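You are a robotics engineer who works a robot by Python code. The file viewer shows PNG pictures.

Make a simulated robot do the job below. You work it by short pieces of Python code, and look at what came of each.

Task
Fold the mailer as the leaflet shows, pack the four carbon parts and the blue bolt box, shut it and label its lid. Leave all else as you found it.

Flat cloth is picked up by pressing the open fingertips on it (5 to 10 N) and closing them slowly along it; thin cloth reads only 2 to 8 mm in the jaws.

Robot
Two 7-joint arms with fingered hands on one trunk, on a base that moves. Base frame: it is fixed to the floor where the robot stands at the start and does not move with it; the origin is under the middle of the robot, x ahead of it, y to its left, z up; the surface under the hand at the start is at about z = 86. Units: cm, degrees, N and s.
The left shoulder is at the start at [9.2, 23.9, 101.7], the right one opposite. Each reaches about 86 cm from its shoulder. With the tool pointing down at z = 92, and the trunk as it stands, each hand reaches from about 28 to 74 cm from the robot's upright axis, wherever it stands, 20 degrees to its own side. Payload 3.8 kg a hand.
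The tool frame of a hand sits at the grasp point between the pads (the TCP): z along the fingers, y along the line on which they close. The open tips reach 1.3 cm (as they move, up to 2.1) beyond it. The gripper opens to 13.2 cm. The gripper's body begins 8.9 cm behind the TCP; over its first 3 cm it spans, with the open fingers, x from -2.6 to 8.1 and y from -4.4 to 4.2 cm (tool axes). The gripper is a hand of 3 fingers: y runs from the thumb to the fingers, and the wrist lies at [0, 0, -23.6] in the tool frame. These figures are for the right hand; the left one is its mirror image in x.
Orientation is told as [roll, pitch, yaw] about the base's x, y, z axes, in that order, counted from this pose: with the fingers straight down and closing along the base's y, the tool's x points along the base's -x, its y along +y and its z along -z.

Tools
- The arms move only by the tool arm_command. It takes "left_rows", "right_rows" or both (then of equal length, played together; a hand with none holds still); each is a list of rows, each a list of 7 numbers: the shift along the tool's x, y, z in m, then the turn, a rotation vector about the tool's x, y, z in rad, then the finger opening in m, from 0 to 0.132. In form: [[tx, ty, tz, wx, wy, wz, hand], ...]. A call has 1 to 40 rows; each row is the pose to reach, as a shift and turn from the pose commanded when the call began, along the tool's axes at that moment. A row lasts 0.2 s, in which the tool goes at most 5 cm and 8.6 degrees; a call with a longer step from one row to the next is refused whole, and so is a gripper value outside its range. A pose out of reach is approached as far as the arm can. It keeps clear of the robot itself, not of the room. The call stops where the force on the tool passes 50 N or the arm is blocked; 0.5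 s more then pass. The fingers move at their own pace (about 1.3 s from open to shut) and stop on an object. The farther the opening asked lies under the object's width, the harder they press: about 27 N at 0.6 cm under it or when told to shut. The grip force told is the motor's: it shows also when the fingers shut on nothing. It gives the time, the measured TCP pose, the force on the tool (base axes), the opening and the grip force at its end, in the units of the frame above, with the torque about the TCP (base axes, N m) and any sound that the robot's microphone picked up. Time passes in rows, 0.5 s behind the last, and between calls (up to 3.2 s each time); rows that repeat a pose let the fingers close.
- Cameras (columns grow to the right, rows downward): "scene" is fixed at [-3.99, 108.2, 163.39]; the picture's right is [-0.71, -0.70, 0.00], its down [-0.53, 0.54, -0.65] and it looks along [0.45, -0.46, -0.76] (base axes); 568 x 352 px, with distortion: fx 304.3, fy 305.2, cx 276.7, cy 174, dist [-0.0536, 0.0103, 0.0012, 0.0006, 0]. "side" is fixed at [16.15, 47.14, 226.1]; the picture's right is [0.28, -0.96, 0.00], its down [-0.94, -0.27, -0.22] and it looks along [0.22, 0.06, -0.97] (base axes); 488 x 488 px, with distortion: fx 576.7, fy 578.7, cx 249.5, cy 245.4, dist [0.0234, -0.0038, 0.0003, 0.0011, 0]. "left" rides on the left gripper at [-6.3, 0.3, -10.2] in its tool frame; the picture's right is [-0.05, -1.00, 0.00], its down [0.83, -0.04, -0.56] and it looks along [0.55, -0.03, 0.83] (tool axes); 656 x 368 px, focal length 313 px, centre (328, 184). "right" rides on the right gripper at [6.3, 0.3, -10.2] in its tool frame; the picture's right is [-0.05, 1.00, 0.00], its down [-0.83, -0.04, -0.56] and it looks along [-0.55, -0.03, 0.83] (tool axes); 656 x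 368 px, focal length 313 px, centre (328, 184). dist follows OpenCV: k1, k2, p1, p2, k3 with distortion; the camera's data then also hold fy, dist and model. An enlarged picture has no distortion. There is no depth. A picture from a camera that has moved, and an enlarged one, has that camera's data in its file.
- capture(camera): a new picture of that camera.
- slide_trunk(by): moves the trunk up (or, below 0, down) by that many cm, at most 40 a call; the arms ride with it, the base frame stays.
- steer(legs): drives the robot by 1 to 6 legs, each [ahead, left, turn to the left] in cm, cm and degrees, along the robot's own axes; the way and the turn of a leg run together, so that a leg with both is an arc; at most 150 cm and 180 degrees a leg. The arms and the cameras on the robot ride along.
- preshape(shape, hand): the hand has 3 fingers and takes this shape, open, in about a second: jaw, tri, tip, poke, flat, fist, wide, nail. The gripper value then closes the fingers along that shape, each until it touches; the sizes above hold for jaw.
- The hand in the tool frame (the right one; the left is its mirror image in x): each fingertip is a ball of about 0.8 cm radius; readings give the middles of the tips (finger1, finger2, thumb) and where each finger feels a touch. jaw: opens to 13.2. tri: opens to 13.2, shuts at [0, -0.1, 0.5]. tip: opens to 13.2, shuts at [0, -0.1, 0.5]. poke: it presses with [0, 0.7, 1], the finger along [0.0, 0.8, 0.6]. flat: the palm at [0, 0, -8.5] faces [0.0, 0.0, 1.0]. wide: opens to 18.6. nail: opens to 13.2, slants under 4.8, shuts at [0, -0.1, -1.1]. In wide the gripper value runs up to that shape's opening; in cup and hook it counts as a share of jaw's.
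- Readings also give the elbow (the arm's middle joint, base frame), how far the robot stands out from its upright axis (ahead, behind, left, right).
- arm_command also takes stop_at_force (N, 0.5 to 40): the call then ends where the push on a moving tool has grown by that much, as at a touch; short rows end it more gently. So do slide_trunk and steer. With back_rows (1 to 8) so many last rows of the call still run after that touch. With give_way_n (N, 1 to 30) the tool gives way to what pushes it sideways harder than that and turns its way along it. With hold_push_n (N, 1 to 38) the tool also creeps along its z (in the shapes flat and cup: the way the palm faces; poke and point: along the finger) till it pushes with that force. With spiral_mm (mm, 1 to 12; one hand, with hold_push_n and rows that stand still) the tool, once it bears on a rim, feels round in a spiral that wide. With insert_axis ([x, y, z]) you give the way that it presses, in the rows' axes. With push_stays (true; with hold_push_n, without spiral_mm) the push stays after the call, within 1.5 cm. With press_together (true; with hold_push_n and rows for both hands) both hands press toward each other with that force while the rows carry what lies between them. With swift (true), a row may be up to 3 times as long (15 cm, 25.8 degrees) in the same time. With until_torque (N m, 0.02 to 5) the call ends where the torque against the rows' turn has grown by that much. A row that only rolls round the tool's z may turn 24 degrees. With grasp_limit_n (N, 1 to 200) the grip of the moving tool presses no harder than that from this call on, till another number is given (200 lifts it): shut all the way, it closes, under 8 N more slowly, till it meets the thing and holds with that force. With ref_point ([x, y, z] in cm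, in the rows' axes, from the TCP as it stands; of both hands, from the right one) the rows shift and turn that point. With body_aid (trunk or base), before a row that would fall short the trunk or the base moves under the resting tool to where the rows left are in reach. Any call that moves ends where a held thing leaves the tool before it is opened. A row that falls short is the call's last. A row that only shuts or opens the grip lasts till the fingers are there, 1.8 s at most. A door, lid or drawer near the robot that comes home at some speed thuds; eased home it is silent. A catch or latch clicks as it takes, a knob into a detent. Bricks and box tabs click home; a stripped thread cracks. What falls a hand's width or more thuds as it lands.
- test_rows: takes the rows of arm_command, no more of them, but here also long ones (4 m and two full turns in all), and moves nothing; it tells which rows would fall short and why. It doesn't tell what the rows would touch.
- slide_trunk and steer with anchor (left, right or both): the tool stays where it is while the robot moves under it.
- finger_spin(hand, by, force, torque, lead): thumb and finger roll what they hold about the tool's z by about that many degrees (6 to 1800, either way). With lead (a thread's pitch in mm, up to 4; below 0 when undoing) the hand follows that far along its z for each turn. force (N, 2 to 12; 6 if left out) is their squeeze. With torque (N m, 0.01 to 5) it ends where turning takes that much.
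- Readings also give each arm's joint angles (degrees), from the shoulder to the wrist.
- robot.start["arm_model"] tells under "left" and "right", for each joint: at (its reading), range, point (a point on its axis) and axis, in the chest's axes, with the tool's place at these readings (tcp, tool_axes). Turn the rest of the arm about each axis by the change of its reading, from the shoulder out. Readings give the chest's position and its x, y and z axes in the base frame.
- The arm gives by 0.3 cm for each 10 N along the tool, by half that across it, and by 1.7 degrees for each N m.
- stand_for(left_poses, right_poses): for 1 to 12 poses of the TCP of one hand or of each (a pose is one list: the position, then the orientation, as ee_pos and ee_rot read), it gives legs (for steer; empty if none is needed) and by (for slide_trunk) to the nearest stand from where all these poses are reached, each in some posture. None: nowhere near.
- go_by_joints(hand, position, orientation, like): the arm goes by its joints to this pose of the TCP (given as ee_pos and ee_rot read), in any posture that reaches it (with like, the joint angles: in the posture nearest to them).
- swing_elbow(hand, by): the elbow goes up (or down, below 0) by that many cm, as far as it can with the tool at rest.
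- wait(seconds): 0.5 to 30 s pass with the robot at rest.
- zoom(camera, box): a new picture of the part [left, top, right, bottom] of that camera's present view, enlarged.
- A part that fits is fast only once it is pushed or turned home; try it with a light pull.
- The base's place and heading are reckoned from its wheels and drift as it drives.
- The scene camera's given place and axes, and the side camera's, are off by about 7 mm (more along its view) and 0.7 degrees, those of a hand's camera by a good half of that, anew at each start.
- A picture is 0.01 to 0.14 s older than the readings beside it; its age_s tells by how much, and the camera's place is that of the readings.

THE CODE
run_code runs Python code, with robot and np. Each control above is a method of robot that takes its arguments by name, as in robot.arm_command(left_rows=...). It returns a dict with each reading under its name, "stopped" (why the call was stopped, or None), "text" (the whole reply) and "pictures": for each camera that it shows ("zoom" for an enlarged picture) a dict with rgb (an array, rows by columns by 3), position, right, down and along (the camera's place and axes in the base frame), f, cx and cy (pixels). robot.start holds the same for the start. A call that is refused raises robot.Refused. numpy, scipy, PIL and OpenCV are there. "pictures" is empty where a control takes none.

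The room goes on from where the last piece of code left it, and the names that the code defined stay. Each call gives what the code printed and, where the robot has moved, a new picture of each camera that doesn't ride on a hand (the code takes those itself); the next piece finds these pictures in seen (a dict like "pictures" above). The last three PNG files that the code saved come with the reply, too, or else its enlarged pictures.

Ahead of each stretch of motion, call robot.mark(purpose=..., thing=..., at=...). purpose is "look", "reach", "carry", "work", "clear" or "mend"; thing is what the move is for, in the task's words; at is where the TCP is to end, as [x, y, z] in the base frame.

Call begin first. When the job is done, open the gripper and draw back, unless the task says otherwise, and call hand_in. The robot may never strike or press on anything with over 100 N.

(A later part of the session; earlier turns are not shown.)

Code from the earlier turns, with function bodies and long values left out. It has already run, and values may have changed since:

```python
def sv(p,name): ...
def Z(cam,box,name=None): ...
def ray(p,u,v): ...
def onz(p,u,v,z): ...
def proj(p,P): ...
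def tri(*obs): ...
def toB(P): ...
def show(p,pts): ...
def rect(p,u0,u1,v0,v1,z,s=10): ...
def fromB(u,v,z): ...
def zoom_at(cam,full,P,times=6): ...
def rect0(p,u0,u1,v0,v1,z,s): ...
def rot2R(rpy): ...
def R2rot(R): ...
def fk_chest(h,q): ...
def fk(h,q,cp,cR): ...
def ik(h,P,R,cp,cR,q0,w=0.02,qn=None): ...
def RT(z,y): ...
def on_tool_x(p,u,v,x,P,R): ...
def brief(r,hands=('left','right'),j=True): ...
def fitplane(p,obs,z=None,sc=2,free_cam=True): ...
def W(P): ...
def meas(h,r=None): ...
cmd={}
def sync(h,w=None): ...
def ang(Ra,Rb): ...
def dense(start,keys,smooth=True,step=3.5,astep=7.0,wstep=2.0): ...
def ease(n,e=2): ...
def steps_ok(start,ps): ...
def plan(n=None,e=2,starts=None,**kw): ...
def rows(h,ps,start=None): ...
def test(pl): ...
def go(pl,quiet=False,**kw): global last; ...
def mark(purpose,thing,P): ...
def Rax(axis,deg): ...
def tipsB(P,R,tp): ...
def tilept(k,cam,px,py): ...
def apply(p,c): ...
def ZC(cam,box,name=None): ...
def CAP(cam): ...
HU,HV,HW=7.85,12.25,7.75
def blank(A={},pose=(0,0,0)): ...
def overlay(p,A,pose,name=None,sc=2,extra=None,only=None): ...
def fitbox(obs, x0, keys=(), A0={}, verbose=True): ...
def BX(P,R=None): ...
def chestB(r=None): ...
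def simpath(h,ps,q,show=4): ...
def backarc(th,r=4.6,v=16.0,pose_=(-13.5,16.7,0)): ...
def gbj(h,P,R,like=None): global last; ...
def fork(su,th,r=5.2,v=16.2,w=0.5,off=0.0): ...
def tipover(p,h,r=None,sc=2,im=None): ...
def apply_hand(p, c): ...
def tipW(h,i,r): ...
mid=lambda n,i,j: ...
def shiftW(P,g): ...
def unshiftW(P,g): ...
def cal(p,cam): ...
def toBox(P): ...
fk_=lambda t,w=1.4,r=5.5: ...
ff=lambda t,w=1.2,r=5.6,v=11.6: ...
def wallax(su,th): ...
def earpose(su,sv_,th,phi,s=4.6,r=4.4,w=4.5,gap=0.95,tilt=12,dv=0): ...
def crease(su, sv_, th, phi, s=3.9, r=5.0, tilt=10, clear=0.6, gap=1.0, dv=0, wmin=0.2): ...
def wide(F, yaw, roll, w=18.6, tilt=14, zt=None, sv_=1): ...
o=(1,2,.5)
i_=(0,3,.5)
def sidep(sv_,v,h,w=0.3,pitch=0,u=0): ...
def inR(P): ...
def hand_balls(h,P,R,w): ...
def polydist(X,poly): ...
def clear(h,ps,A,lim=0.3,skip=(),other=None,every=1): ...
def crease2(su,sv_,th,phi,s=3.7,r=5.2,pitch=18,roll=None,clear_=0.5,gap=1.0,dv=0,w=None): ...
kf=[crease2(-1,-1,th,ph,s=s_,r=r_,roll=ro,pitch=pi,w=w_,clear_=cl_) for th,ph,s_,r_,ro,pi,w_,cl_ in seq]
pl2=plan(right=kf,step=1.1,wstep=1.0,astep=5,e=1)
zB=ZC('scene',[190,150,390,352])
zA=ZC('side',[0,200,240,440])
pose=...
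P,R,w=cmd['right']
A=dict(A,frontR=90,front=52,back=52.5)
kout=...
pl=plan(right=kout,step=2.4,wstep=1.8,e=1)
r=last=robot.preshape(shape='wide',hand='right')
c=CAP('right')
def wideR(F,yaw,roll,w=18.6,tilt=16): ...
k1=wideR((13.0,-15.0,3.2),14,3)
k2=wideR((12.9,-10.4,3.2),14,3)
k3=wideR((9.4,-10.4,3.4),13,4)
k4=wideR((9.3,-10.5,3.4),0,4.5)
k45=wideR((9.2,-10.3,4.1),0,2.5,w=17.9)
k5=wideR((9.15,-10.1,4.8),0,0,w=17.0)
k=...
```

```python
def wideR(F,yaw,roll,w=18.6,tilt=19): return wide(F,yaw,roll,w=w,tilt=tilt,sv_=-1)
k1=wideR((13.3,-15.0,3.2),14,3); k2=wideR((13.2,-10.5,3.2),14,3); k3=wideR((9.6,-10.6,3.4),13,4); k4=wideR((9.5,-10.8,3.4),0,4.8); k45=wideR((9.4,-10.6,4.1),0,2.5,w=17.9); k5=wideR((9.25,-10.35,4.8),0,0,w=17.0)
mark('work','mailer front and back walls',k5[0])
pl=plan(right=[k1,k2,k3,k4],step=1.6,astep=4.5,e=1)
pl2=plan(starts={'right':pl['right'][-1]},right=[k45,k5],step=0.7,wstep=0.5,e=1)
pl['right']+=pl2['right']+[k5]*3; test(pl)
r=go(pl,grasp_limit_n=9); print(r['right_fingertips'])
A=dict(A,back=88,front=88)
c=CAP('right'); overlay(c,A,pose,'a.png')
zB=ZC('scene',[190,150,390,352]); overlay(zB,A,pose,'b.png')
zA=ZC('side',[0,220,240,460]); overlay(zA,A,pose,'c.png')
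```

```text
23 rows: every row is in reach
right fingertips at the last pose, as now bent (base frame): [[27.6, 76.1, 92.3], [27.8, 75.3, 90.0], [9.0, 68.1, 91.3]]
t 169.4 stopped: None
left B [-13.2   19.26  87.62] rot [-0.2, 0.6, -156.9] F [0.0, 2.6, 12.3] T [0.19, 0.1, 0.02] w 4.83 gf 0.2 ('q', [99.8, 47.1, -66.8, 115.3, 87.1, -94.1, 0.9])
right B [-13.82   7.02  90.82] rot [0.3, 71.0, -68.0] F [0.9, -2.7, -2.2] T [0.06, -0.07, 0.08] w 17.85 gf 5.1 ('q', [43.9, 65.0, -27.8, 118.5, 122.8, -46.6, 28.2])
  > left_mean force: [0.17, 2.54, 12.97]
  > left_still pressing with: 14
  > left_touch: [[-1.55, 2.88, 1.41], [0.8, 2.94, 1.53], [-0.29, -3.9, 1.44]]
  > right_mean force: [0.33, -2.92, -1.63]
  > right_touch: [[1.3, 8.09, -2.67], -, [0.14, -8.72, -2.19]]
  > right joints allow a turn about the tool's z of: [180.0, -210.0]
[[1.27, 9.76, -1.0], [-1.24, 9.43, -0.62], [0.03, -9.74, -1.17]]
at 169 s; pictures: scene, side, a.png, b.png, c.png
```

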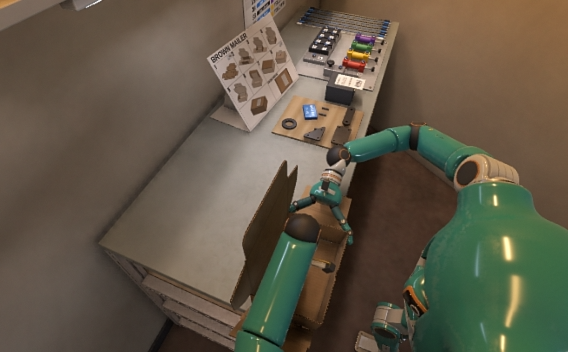

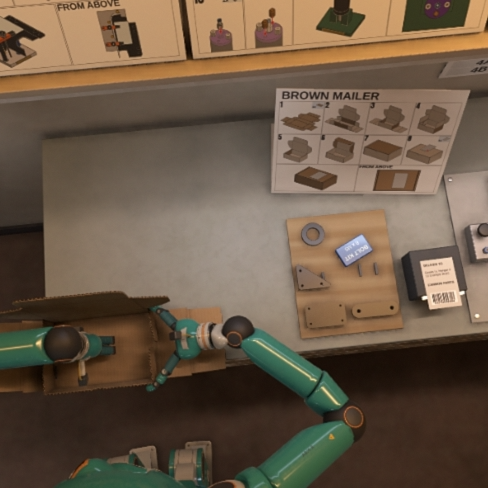

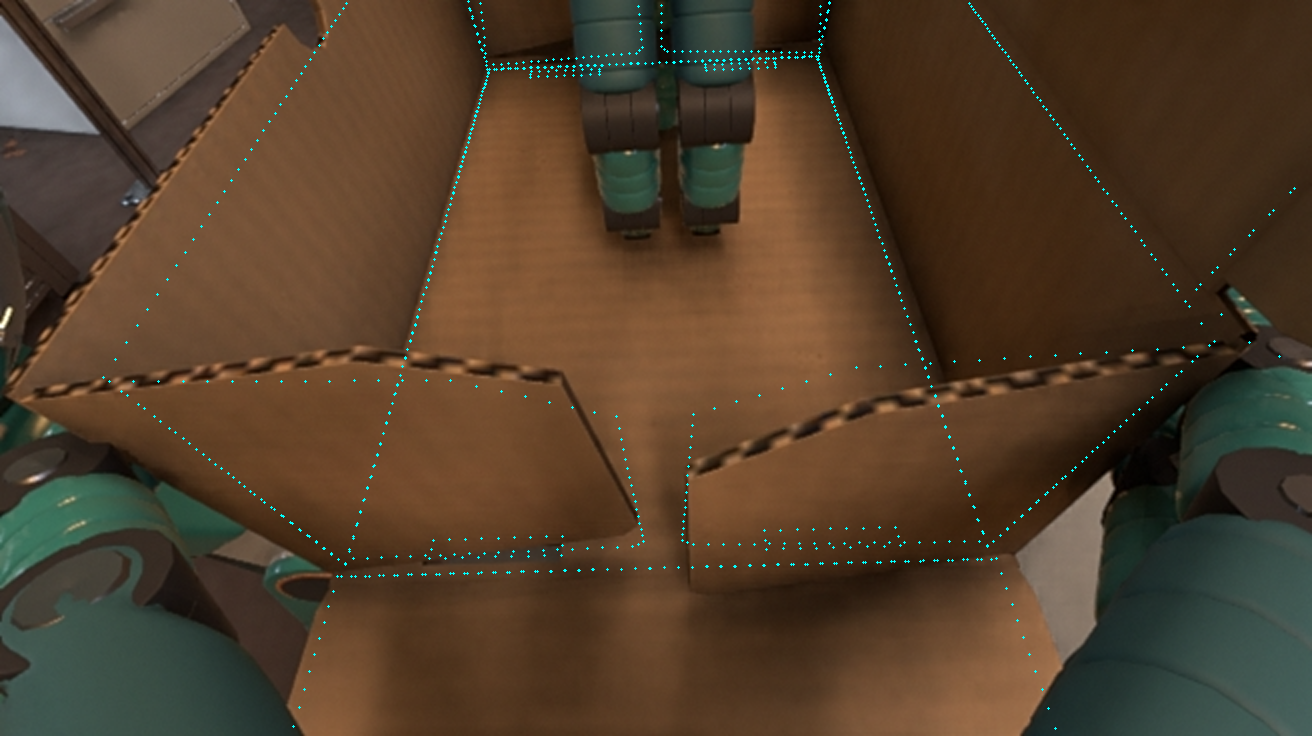

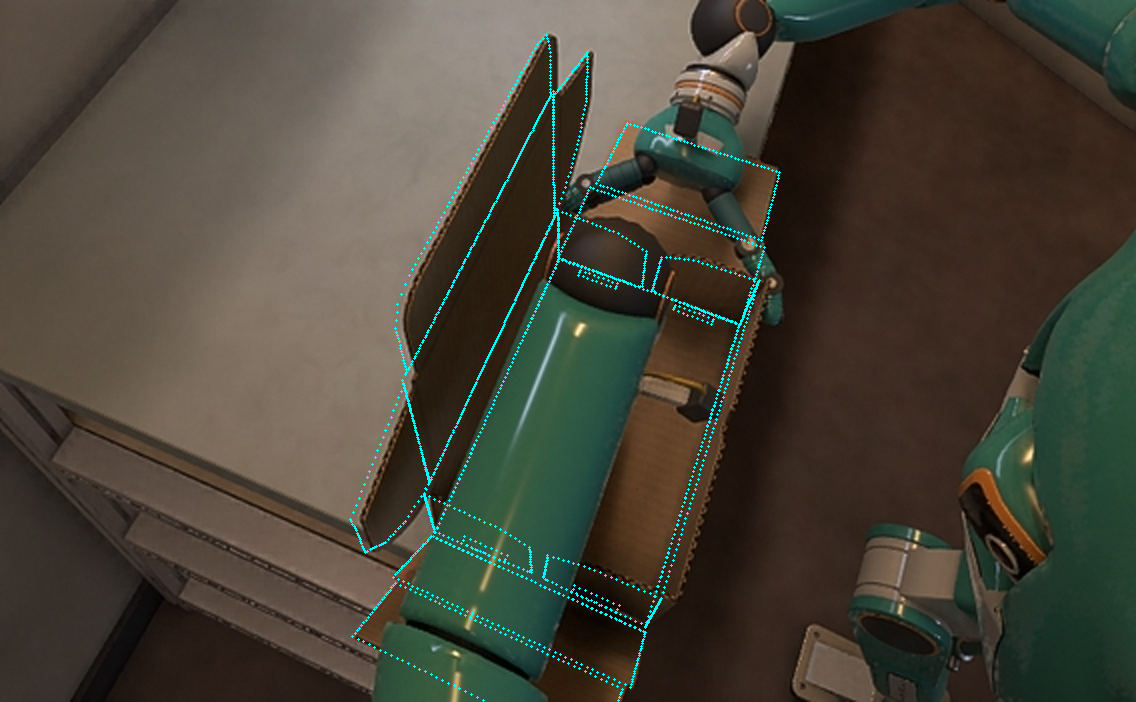

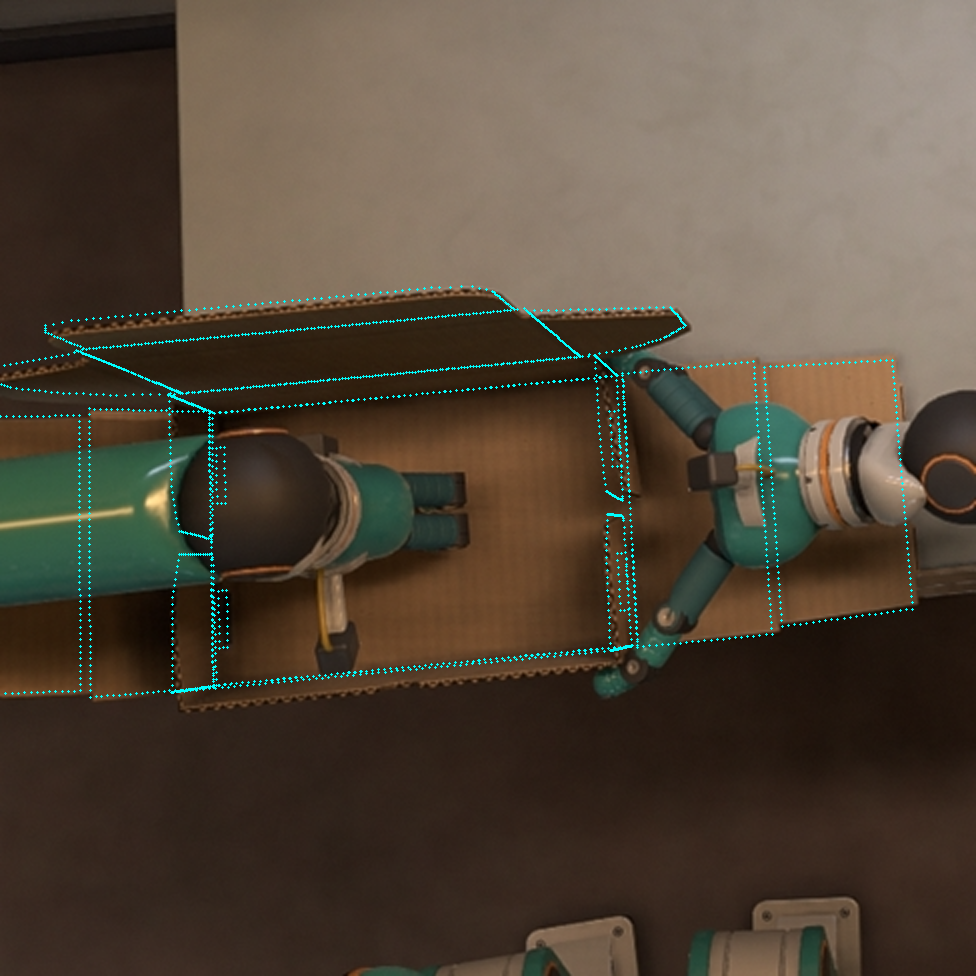

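```python
k6=wideR((8.95,-10.35,4.8),0,0,w=16.3)
P,R,w=cmd['right']
r=go({'right':[[(P+k6[0])/2,k6[1],16.6],k6,k6,k6,k6]},grasp_limit_n=11); print(r['right_fingertips'])
P,R=meas('right'); print([toBox(P+R@np.array(t)) for t in r['right_fingertips']])
A=dict(A,back=91,front=91)
c=CAP('right'); overlay(c,A,pose,'a.png')
cL=CAP('left'); overlay(cL,A,pose,'b.png')
zB=ZC('scene',[190,190,370,352]); overlay(zB,A,pose,'c.png')
```

```text
t 170.5 stopped: None
left B [-13.21  19.27  87.62] rot [-0.2, 0.6, -156.9] F [0.1, 2.7, 13.5] T [0.19, 0.08, -0.02] w 4.83 gf 0.4 ('q', [99.8, 47.1, -66.8, 115.3, 87.1, -94.1, 0.9])
right B [-13.74   7.02  90.77] rot [0.3, 70.9, -68.1] F [-1.4, -0.2, -0.6] T [0.04, -0.09, 0.0] w 17.81 gf 5.2 ('q', [43.7, 65.3, -27.4, 118.5, 123.0, -46.6, 28.2])
  > left_mean force: [0.34, 2.72, 13.11]
  > left_still pressing with: 14
  > left_touch: [[-1.48, 3.09, 1.4], [0.77, 3.01, 1.32], [-0.32, -3.85, 1.37]]
  > right_mean force: [-0.47, -0.76, -1.56]
  > right_touch: [[1.28, 8.15, -2.55], -, [0.14, -8.58, -2.08]]
  > right joints allow a turn about the tool's z of: [180.0, -210.0]
[[1.18, 9.69, -0.86], [-1.21, 9.32, -0.73], [0.06, -9.57, -1.05]]
[array([  9.61, -10.49,   5.93]), array([  9.25, -11.15,   3.63]), array([ -9.65, -11.03,   4.9 ])]
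at 171 s; pictures: scene, side, a.png, b.png, c.png
```

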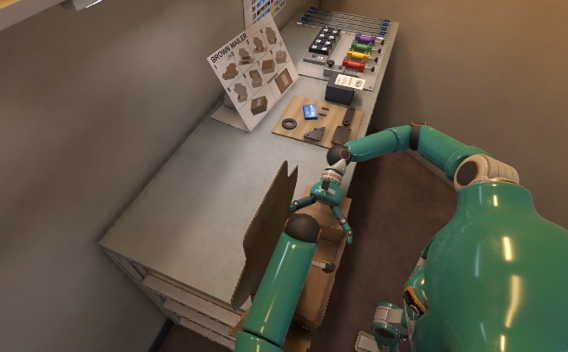

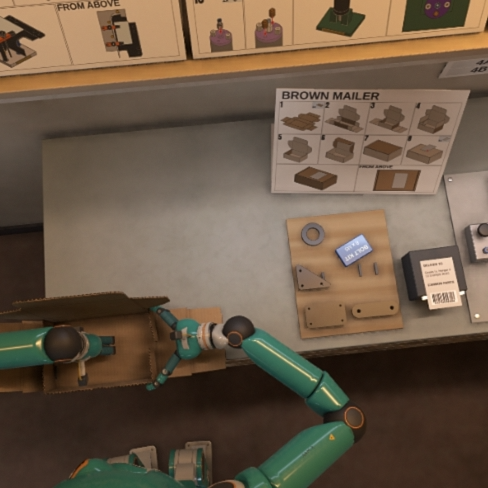

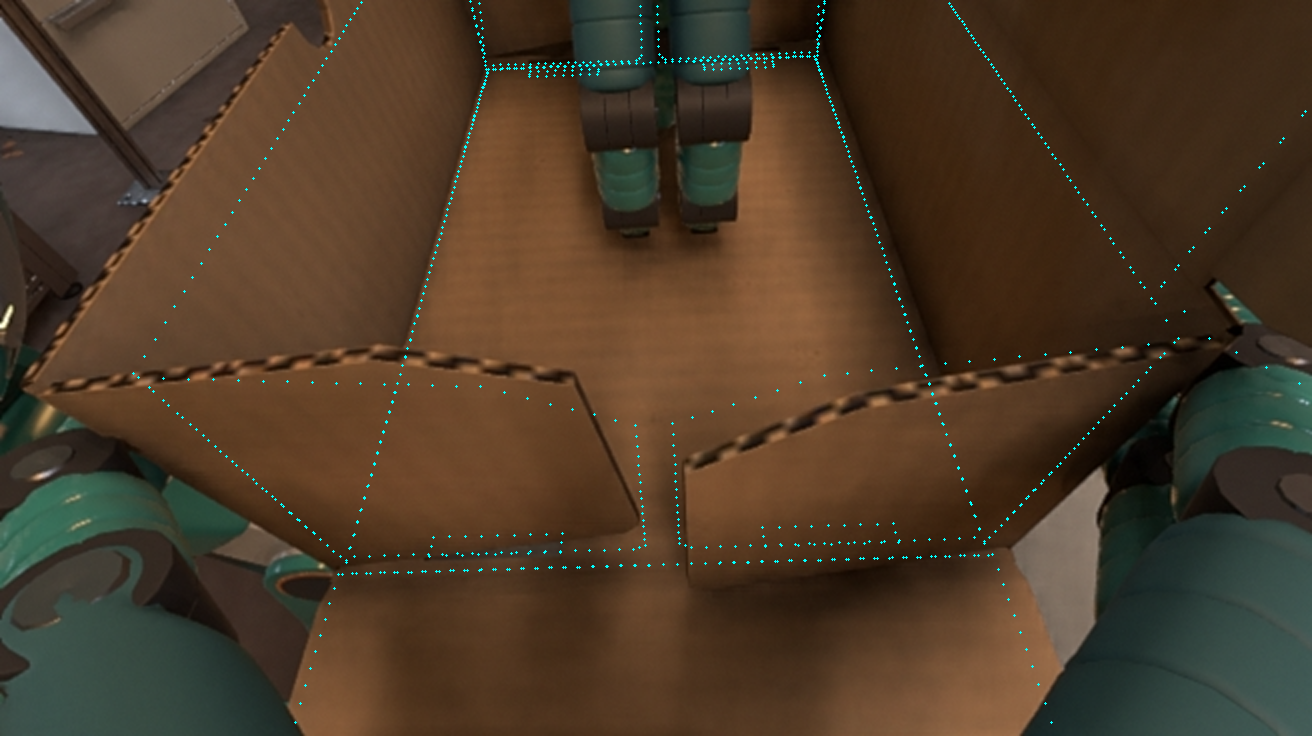

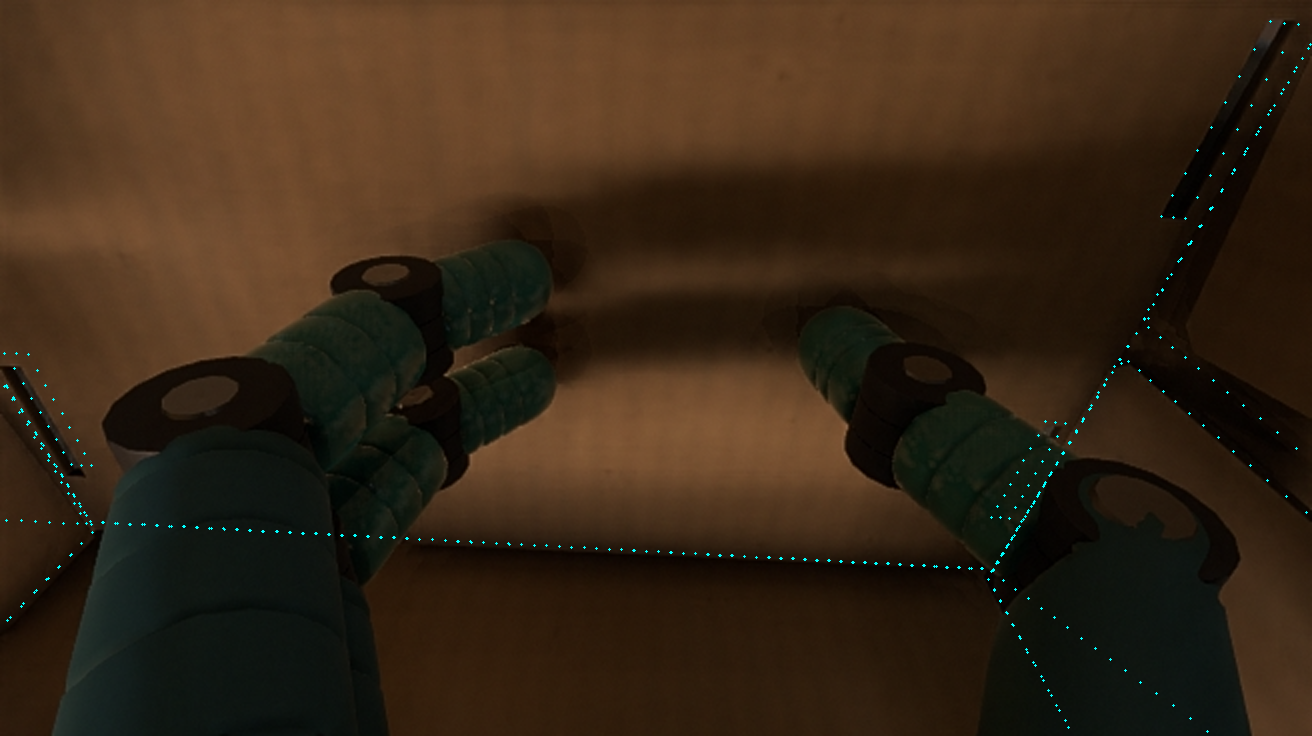

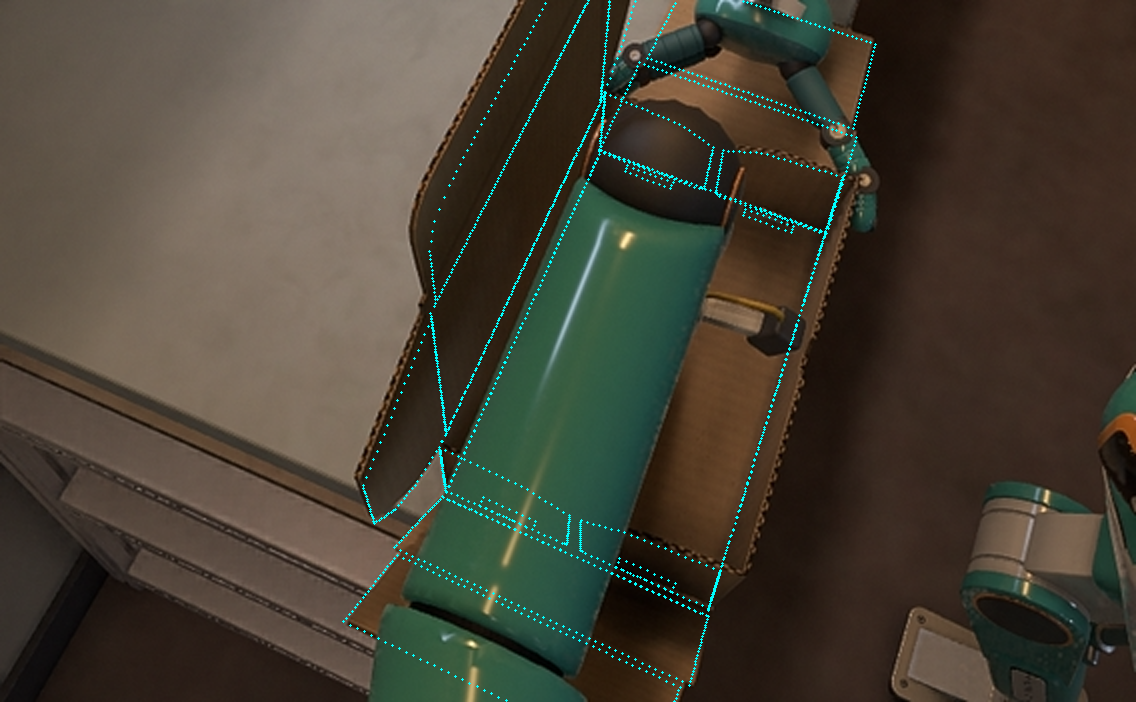

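```python
pose=[pose[0],17.15,pose[2]]
def rollpose(sv_,al,be,s=4.5,hT=5.2,dT=0,dF=0,maxpitch=90,minpitch=0,u=0,w=None):
    a,b=np.radians(al),np.radians(be); d=lambda t:np.array([np.cos(t),np.sin(t)]); n=lambda t:np.array([np.sin(t),-np.cos(t)])
    A0=np.array([HV,-0.08]); B2=A0+7.8*d(a)+0.6*d(a+b/2); F=B2+s*d(a+b)+(1.05-0.15*min(be,150)/150+dF)*n(a+b)
    T=A0+hT*d(a)+(1.12-0.14*min(be,120)/120+dT)*n(a)
    p=np.degrees(np.arctan2(-(F-T)[0],(F-T)[1]))
    if p>maxpitch: p=maxpitch; T=np.array([T[0],F[1]+(T[0]-F[0])*np.tan(np.radians(p-90))])
    L=np.linalg.norm(F-T)
    if p<minpitch: p=minpitch; T=F-L*np.array([-np.sin(np.radians(p)),np.cos(np.radians(p))])
    M=(F+T)/2+0.45*np.array([np.cos(np.radians(p)),np.sin(np.radians(p))])
    return sidep(sv_,M[0],M[1],L-1.7 if w is None else w,p,u)
A=dict(A,back=88,front=83,outL=54)
Pm,Rm=meas('left'); cmd['left']=[Pm-[0,0,0.45],Rm,5]
kl=[sidep(1,3.5,10,5,88,u=.2),sidep(1,13,18.5,5,70),sidep(1,25.5,17,5.3,40),sidep(1,26.5,9,5.5,12),rollpose(1,54,0,s=3.5,dF=1.0,minpitch=3)]
pl=plan(left=kl,step=3.6); clear('left',pl['left'][1:],A,lim=0.7,other=cmd['right']); test(pl)
k1=[rollpose(1,65,3,s=3.8,minpitch=3),rollpose(1,78,6,s=4.2,minpitch=3),rollpose(1,88,10,minpitch=3)]
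k2=[rollpose(1,89,b) for b in (25,45,67,90,112,135,150,165,180)]
for k,(al,be) in zip(k1+k2,[(65,3),(78,6),(88,10)]+[(89,b) for b in (25,45,67,90,112,135,150,165,180)]):
    print(al,be,toBox(k[0]),round(k[2],1)); clear('left',[k],dict(A,outL=al,inL=be),lim=0.4,other=cmd['right'])
test(plan(left=kl+k1+k2))
```

```text
19 rows: every row is in reach
left fingertips at the last pose, as now bent (base frame): [[5.2, 101.3, 94.1], [7.5, 102.1, 94.0], [6.2, 102.0, 87.7]]
65 3 [ 0.   18.81  7.17] 5.4
left 0 [ 0.  18.8  7.2] ['inL/f2tip 0.1']
78 6 [ 0.   16.09  8.49] 5.8
left 0 [ 0.  16.1  8.5] ['inL/f1tip 0.1']
88 10 [ 0.   13.67  9.03] 6.2
left 0 [ 0.  13.7  9. ] ['outL/thtip 0.1', 'inL/f2tip 0.0']
89 25 [ 0.   12.84  9.08] 6.3
left 0 [ 0.  12.8  9.1] ['outL/thtip 0.0', 'inL/f2tip 0.0']
89 45 [ 0.   11.99  8.86] 6.3
left 0 [ 0.  12.   8.9] ['outL/thtip 0.0', 'inL/f1tip -0.0']
89 67 [-0.   11.21  8.32] 6.0
left 0 [-0.  11.2  8.3] ['outL/thtip -0.0', 'inL/f1tip -0.1']
89 90 [-0.   10.68  7.51] 5.5
left 0 [-0.  10.7  7.5] ['outL/thtip -0.1', 'inL/f1tip -0.1']
89 112 [ 0.   10.5   6.64] 4.7
left 0 [ 0.  10.5  6.6] ['outL/thtip -0.1', 'inL/f1tip -0.1']
89 135 [-0.   10.67  5.75] 3.7
left 0 [-0.  10.7  5.7] ['outL/thtip -0.1', 'inL/f1tip -0.1']
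89 150 [ 0.   11.02  4.94] 2.9
left 0 [ 0.  11.   4.9] ['outL/thtip -0.1', 'inL/f1tip -0.1']
89 165 [-0.   11.5   4.18] 1.9
left 0 [-0.  11.5  4.2] ['outL/thtip -0.0', 'inL/f1tip -0.1']
89 180 [ 0.   12.06  3.7 ] 0.8
left 0 [ 0.  12.1  3.7] ['backL/f2tip 0.2', 'frontL/f1tip 0.2', 'outL/thtip -0.0', 'inL/f1tip -0.1']
35 rows: every row is in reach
left fingertips at the last pose, as now bent (base frame): [[9.6, 90.2, 89.4], [11.8, 91.1, 89.3], [8.3, 96.6, 89.4]]
at 171 s; pictures: scene, side
```

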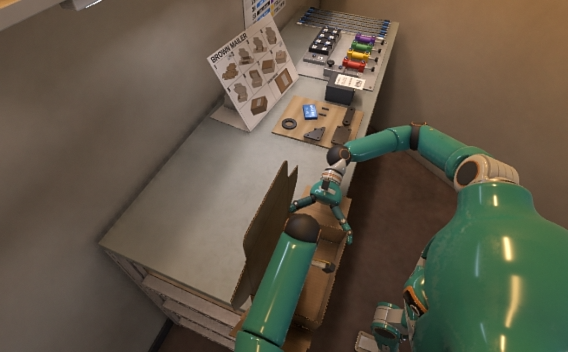

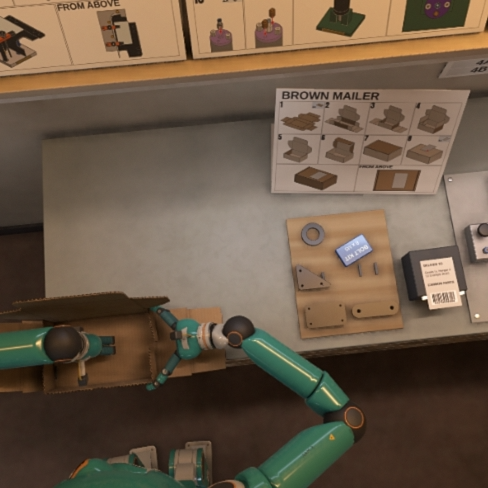

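```python
mark('work','mailer left side wall',k1[-1][0])
pl=plan(left=kl,step=3.6,e=1)
pl2=plan(starts={'left':pl['left'][-1]},left=k1,step=1.3,e=1)
pl['left']+=pl2['left']
r=go(pl,grasp_limit_n=20); print(r['right_fingertips'])
A=dict(A,outL=88,inL=10,back=86,front=85)
c=CAP('right'); overlay(c,A,pose,'a.png')
zB=ZC('scene',[190,170,380,352]); overlay(zB,A,pose,'b.png')
zA=ZC('side',[0,240,220,460]); overlay(zA,A,pose,'c.png')
```

```text
t 177.9 stopped: None
left B [-13.51  30.81  95.14] rot [85.7, -0.4, -158.5] F [-1.9, 2.0, 0.1] T [-0.01, -0.02, 0.04] w 6.24 gf 0.1 ('q', [27.6, 46.6, 7.4, 109.1, 127.8, -76.2, -65.6])
right B [-13.49   6.87  90.87] rot [-0.4, 70.8, -68.7] F [0.4, -1.9, 0.5] T [0.02, 0.02, 0.02] w 16.34 gf 1.6 ('q', [44.2, 65.9, -28.0, 118.5, 123.7, -46.4, 27.9])
  > left_touch: [[-0.65, 3.86, 1.4], [1.61, 4.15, 1.36], [0.56, -4.38, 1.36]]
  > right_touch: [[1.22, 7.78, -1.96], [-1.14, 7.89, -1.06], [0.14, -8.21, -1.65]]
  > left joints allow a turn about the tool's z of: [120.0, -270.0]
[[1.23, 8.94, -0.54], [-1.18, 8.85, -0.43], [0.03, -9.22, -0.68]]
at 178 s; pictures: scene, side, a.png, b.png, c.png
```

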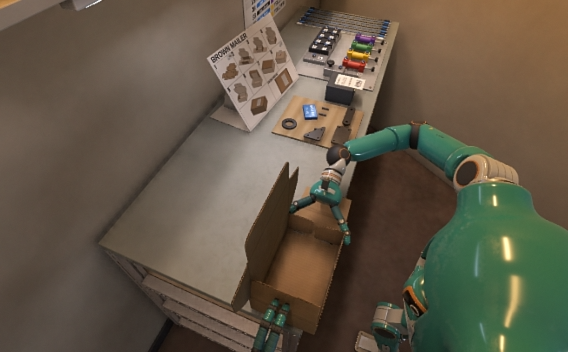

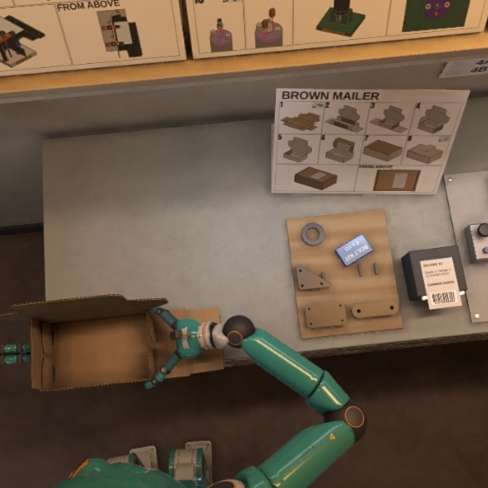

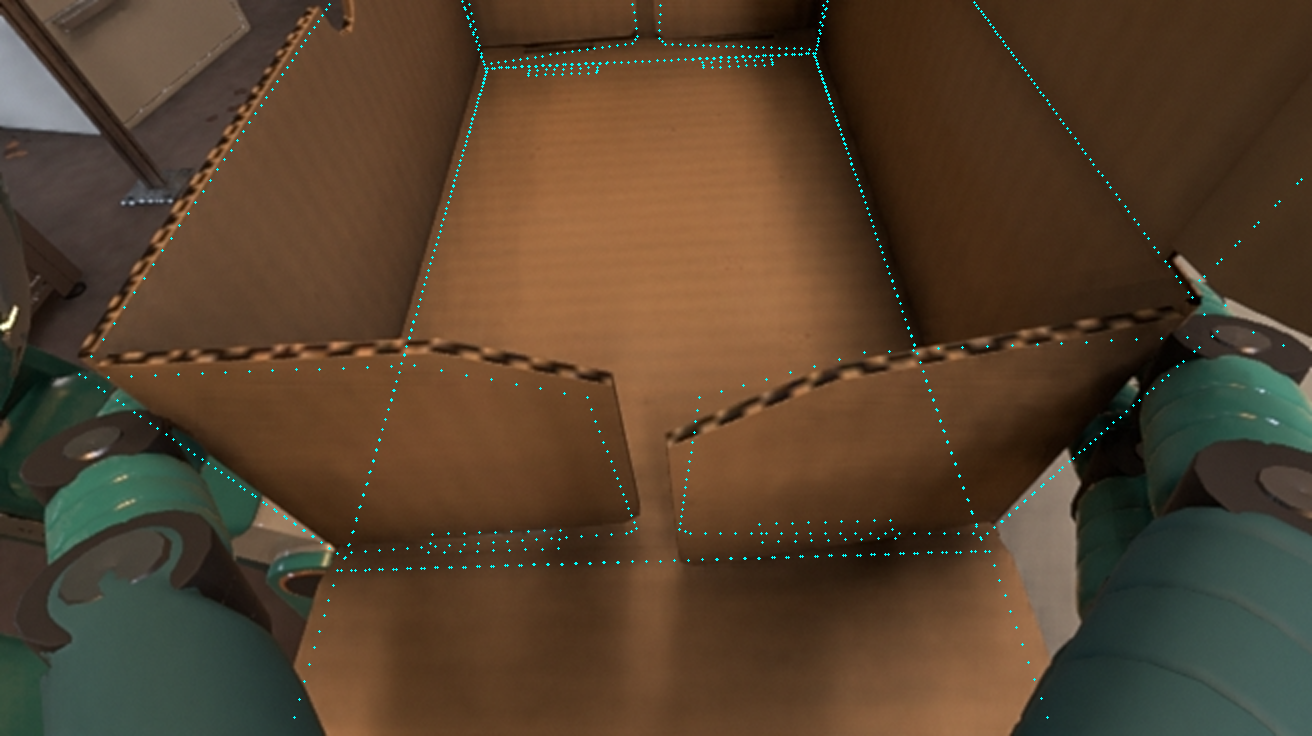

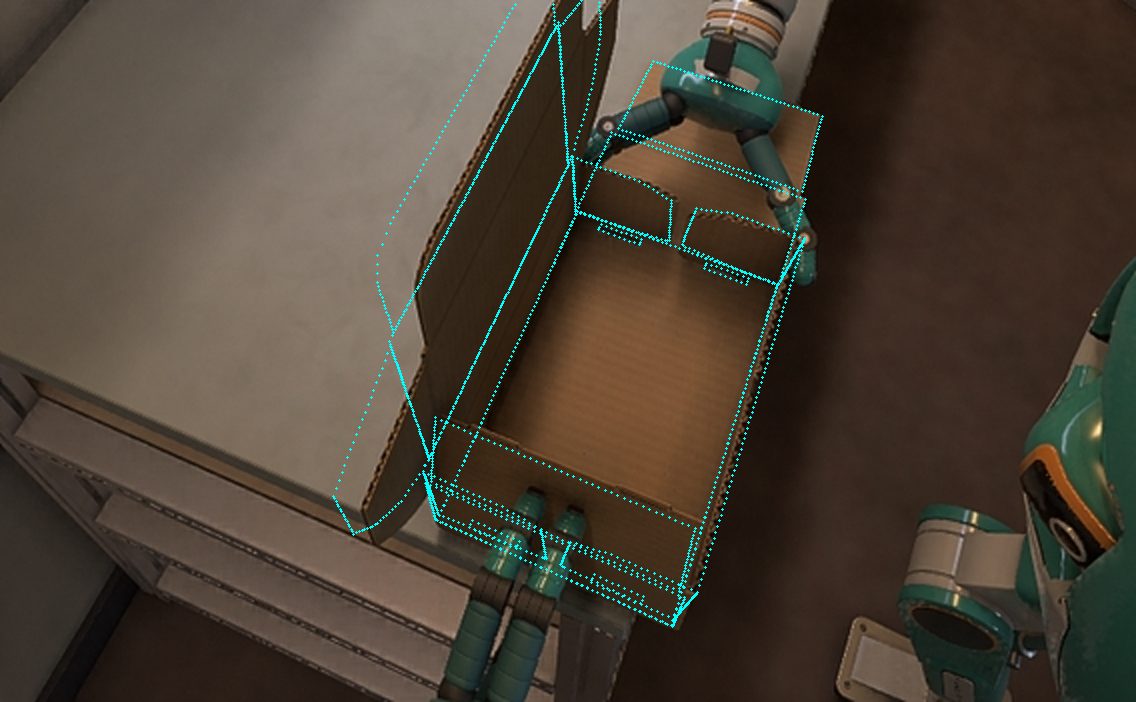

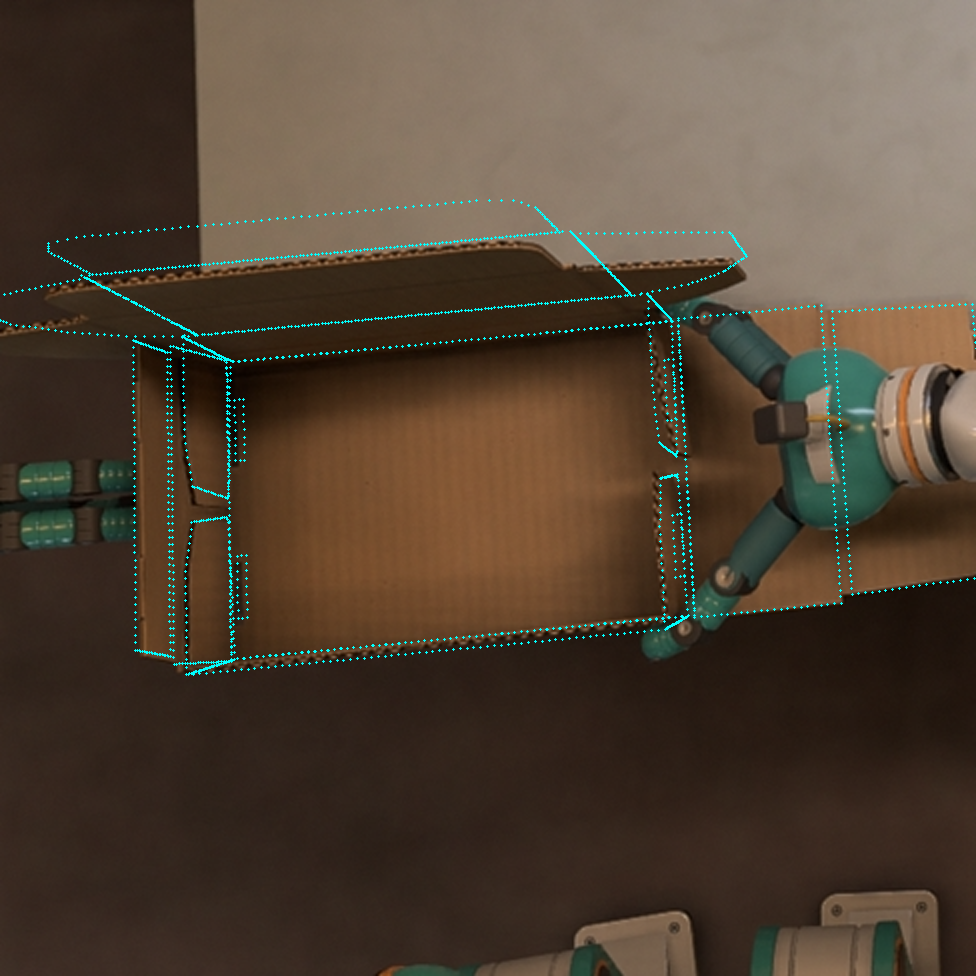

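```python
pose=[pose[0],17.35,pose[2]]
k2=[rollpose(1,89,b) for b in (25,45,67,90,112,130)]
mark('work','mailer left inner wall',k2[-1][0])
pl=plan(left=k2,astep=5,step=1.0,e=1)
r=go(pl); print(r['right_fingertips'],r['left_fingertips'])
A=dict(A,outL=89,inL=130,back=90,front=87)
cL=CAP('left'); overlay(cL,A,pose,'a.png')
zB=ZC('scene',[190,170,380,352]); overlay(zB,A,pose,'b.png')
c=CAP('right'); overlay(c,A,pose,'c.png')
```

```text
t 181.8 stopped: None
left B [-13.44  28.13  92.24] rot [7.8, -0.1, -158.4] F [-0.6, 1.5, 1.7] T [-0.03, 0.01, -0.02] w 3.81 gf 4.9 ('q', [83.1, 61.8, -41.0, 123.8, 92.6, -100.6, -11.7])
right B [-13.5    6.86  90.89] rot [-0.3, 70.9, -68.7] F [1.2, -2.2, -0.3] T [0.01, 0.06, 0.05] w 16.09 gf 1.4 ('q', [44.3, 66.1, -27.8, 118.7, 123.7, -46.2, 28.1])
  > left_touch: [[-1.25, 2.14, 0.89], [1.27, 2.1, 0.85], [-0.04, -1.81, 0.51]]
  > right_touch: [[1.2, 7.74, -1.95], [-1.13, 7.75, -1.2], [0.09, -8.17, -1.57]]
  > left joints allow a turn about the tool's z of: [160.0, -180.0]
[[1.19, 8.8, -0.46], [-1.19, 8.76, -0.26], [-0.06, -9.13, -0.58]] [[-1.17, 2.56, 0.5], [1.28, 2.58, 0.61], [0.03, -2.52, 0.33]]
at 182 s; pictures: scene, side, a.png, b.png, c.png
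```

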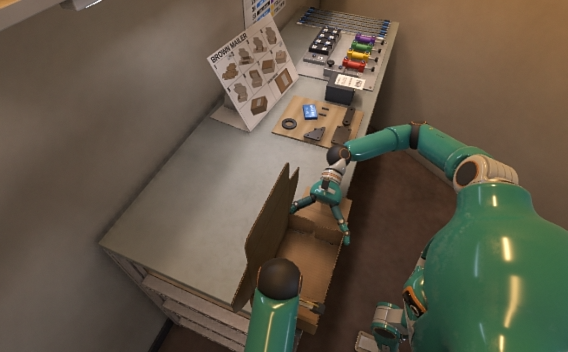

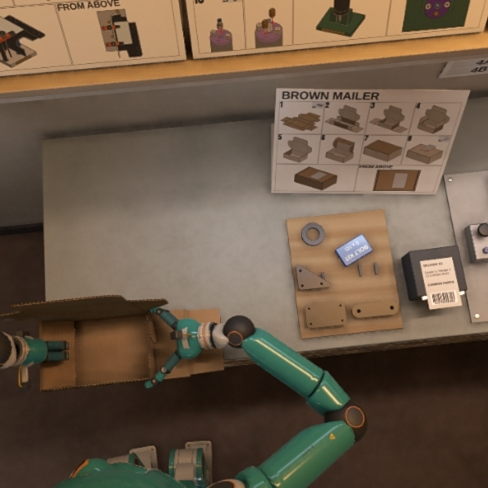

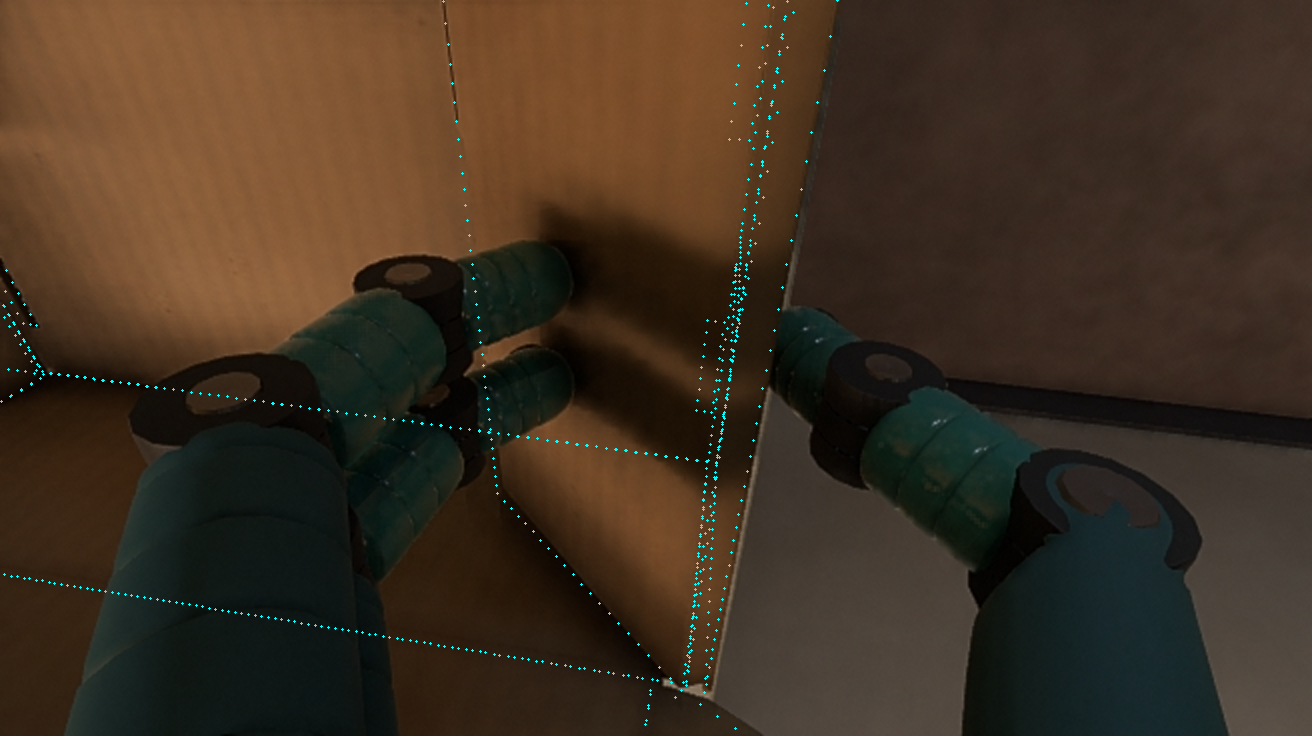

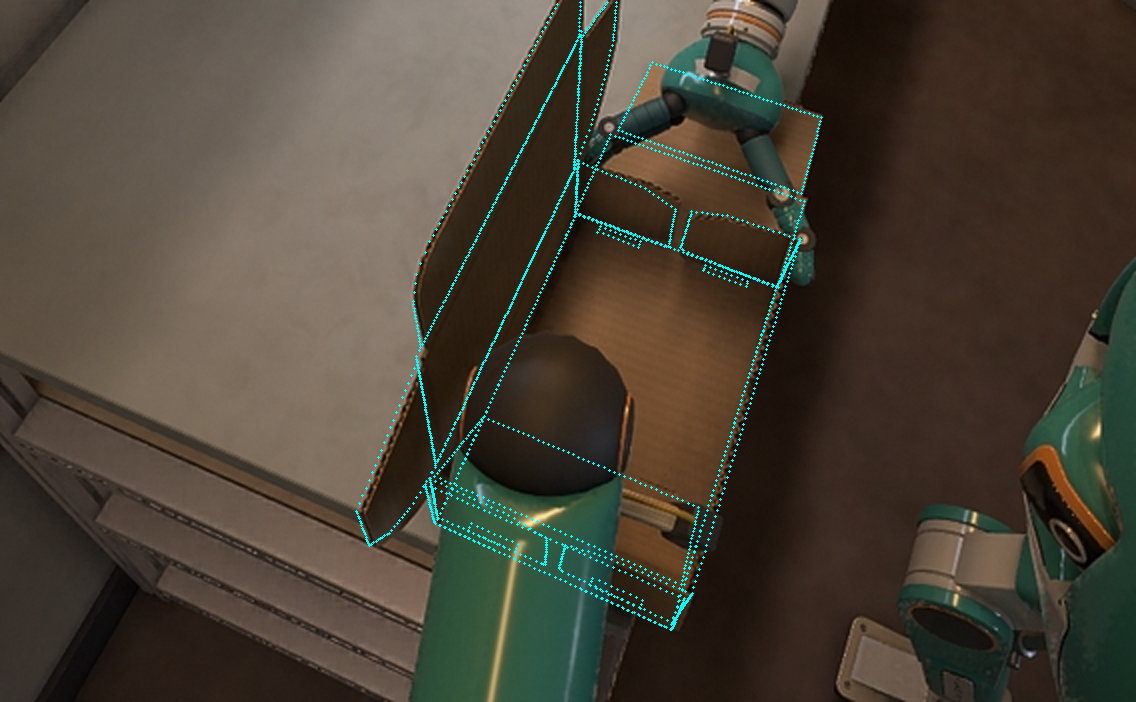

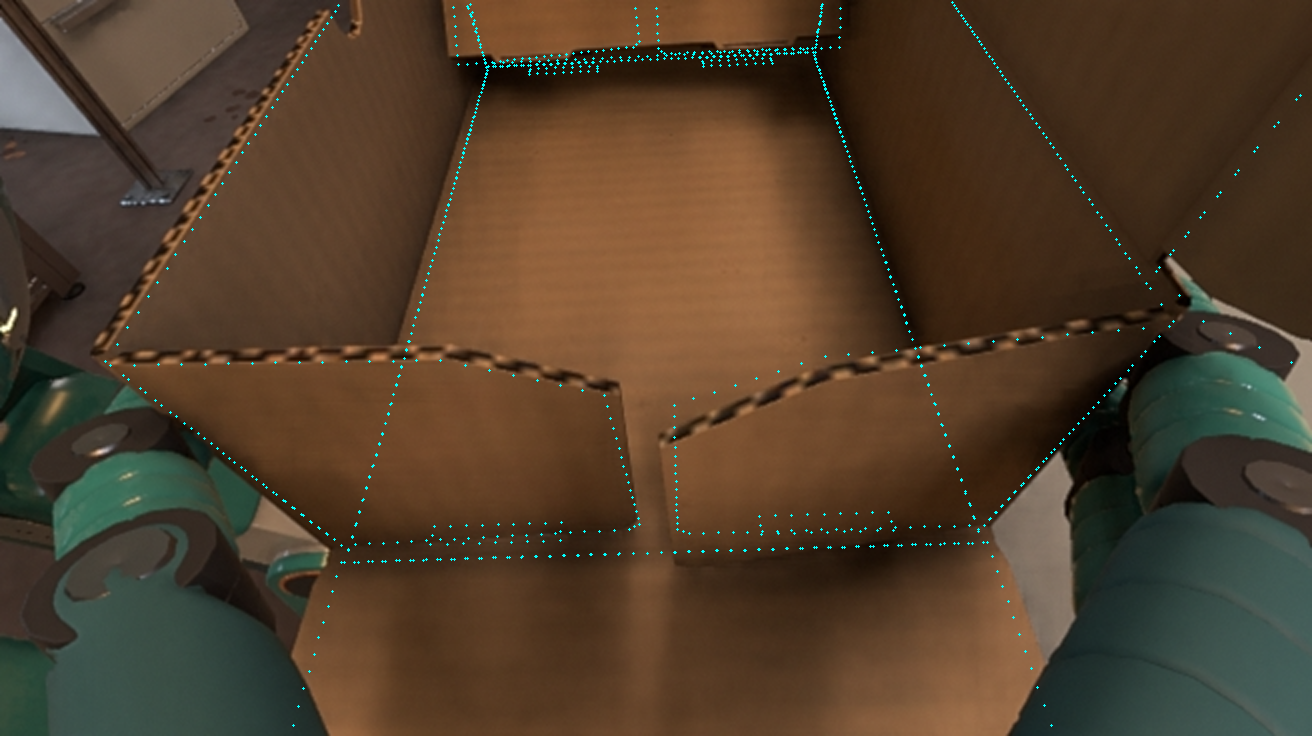

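```python
k3=[rollpose(1,89.5,145,s=4.7),rollpose(1,90,160,s=4.9),rollpose(1,90,172,s=5.0),rollpose(1,90,180,s=5.0,w=0.3)]
pl=plan(left=k3,astep=4,step=0.5,wstep=0.6,e=1); pl['left']+=[k3[-1]]*3
mark('work','mailer left inner wall',k3[-1][0])
r=go(pl,grasp_limit_n=20); print(r['right_fingertips'],r['left_fingertips'])
A=dict(A,outL=90,inL=180)
cL=CAP('left'); overlay(cL,A,pose,'a.png')
z=ZC('right',[220,0,440,100],'b.png')
```

```text
t 184.8 stopped: None
left B [-13.42  29.4   89.87] rot [0.2, -0.1, -158.5] F [-0.6, 0.0, 15.6] T [-0.03, 0.0, 0.0] w 1.82 gf 20.1 ('q', [87.6, 61.9, -51.2, 123.3, 89.8, -101.0, -10.6])
right B [-13.57   6.7   90.86] rot [-0.3, 70.9, -68.7] F [1.3, -3.7, 0.2] T [0.0, 0.03, -0.04] w 16.34 gf 5.0 ('q', [44.0, 65.9, -27.9, 118.4, 123.8, -46.3, 27.8])
  > left_mean force: [-0.83, -0.23, 16.36]
  > left_touch: [[-1.17, 0.62, 0.25], [1.04, 0.6, 0.15], [-0.03, -0.41, 0.04]]
  > right_mean force: [1.47, -3.2, 0.42]
  > right_touch: [[1.26, 7.73, -1.92], [-1.14, 7.84, -1.17], [0.05, -8.25, -1.48]]
  > left joints allow a turn about the tool's z of: [160.0, -180.0]
[[1.18, 8.73, -0.31], [-1.23, 8.64, -0.27], [-0.03, -9.14, -0.54]] [[-1.23, 1.17, 0.16], [1.2, 1.05, 0.2], [-0.03, -1.02, -0.03]]
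at 185 s; pictures: scene, side, a.png, b.png
```

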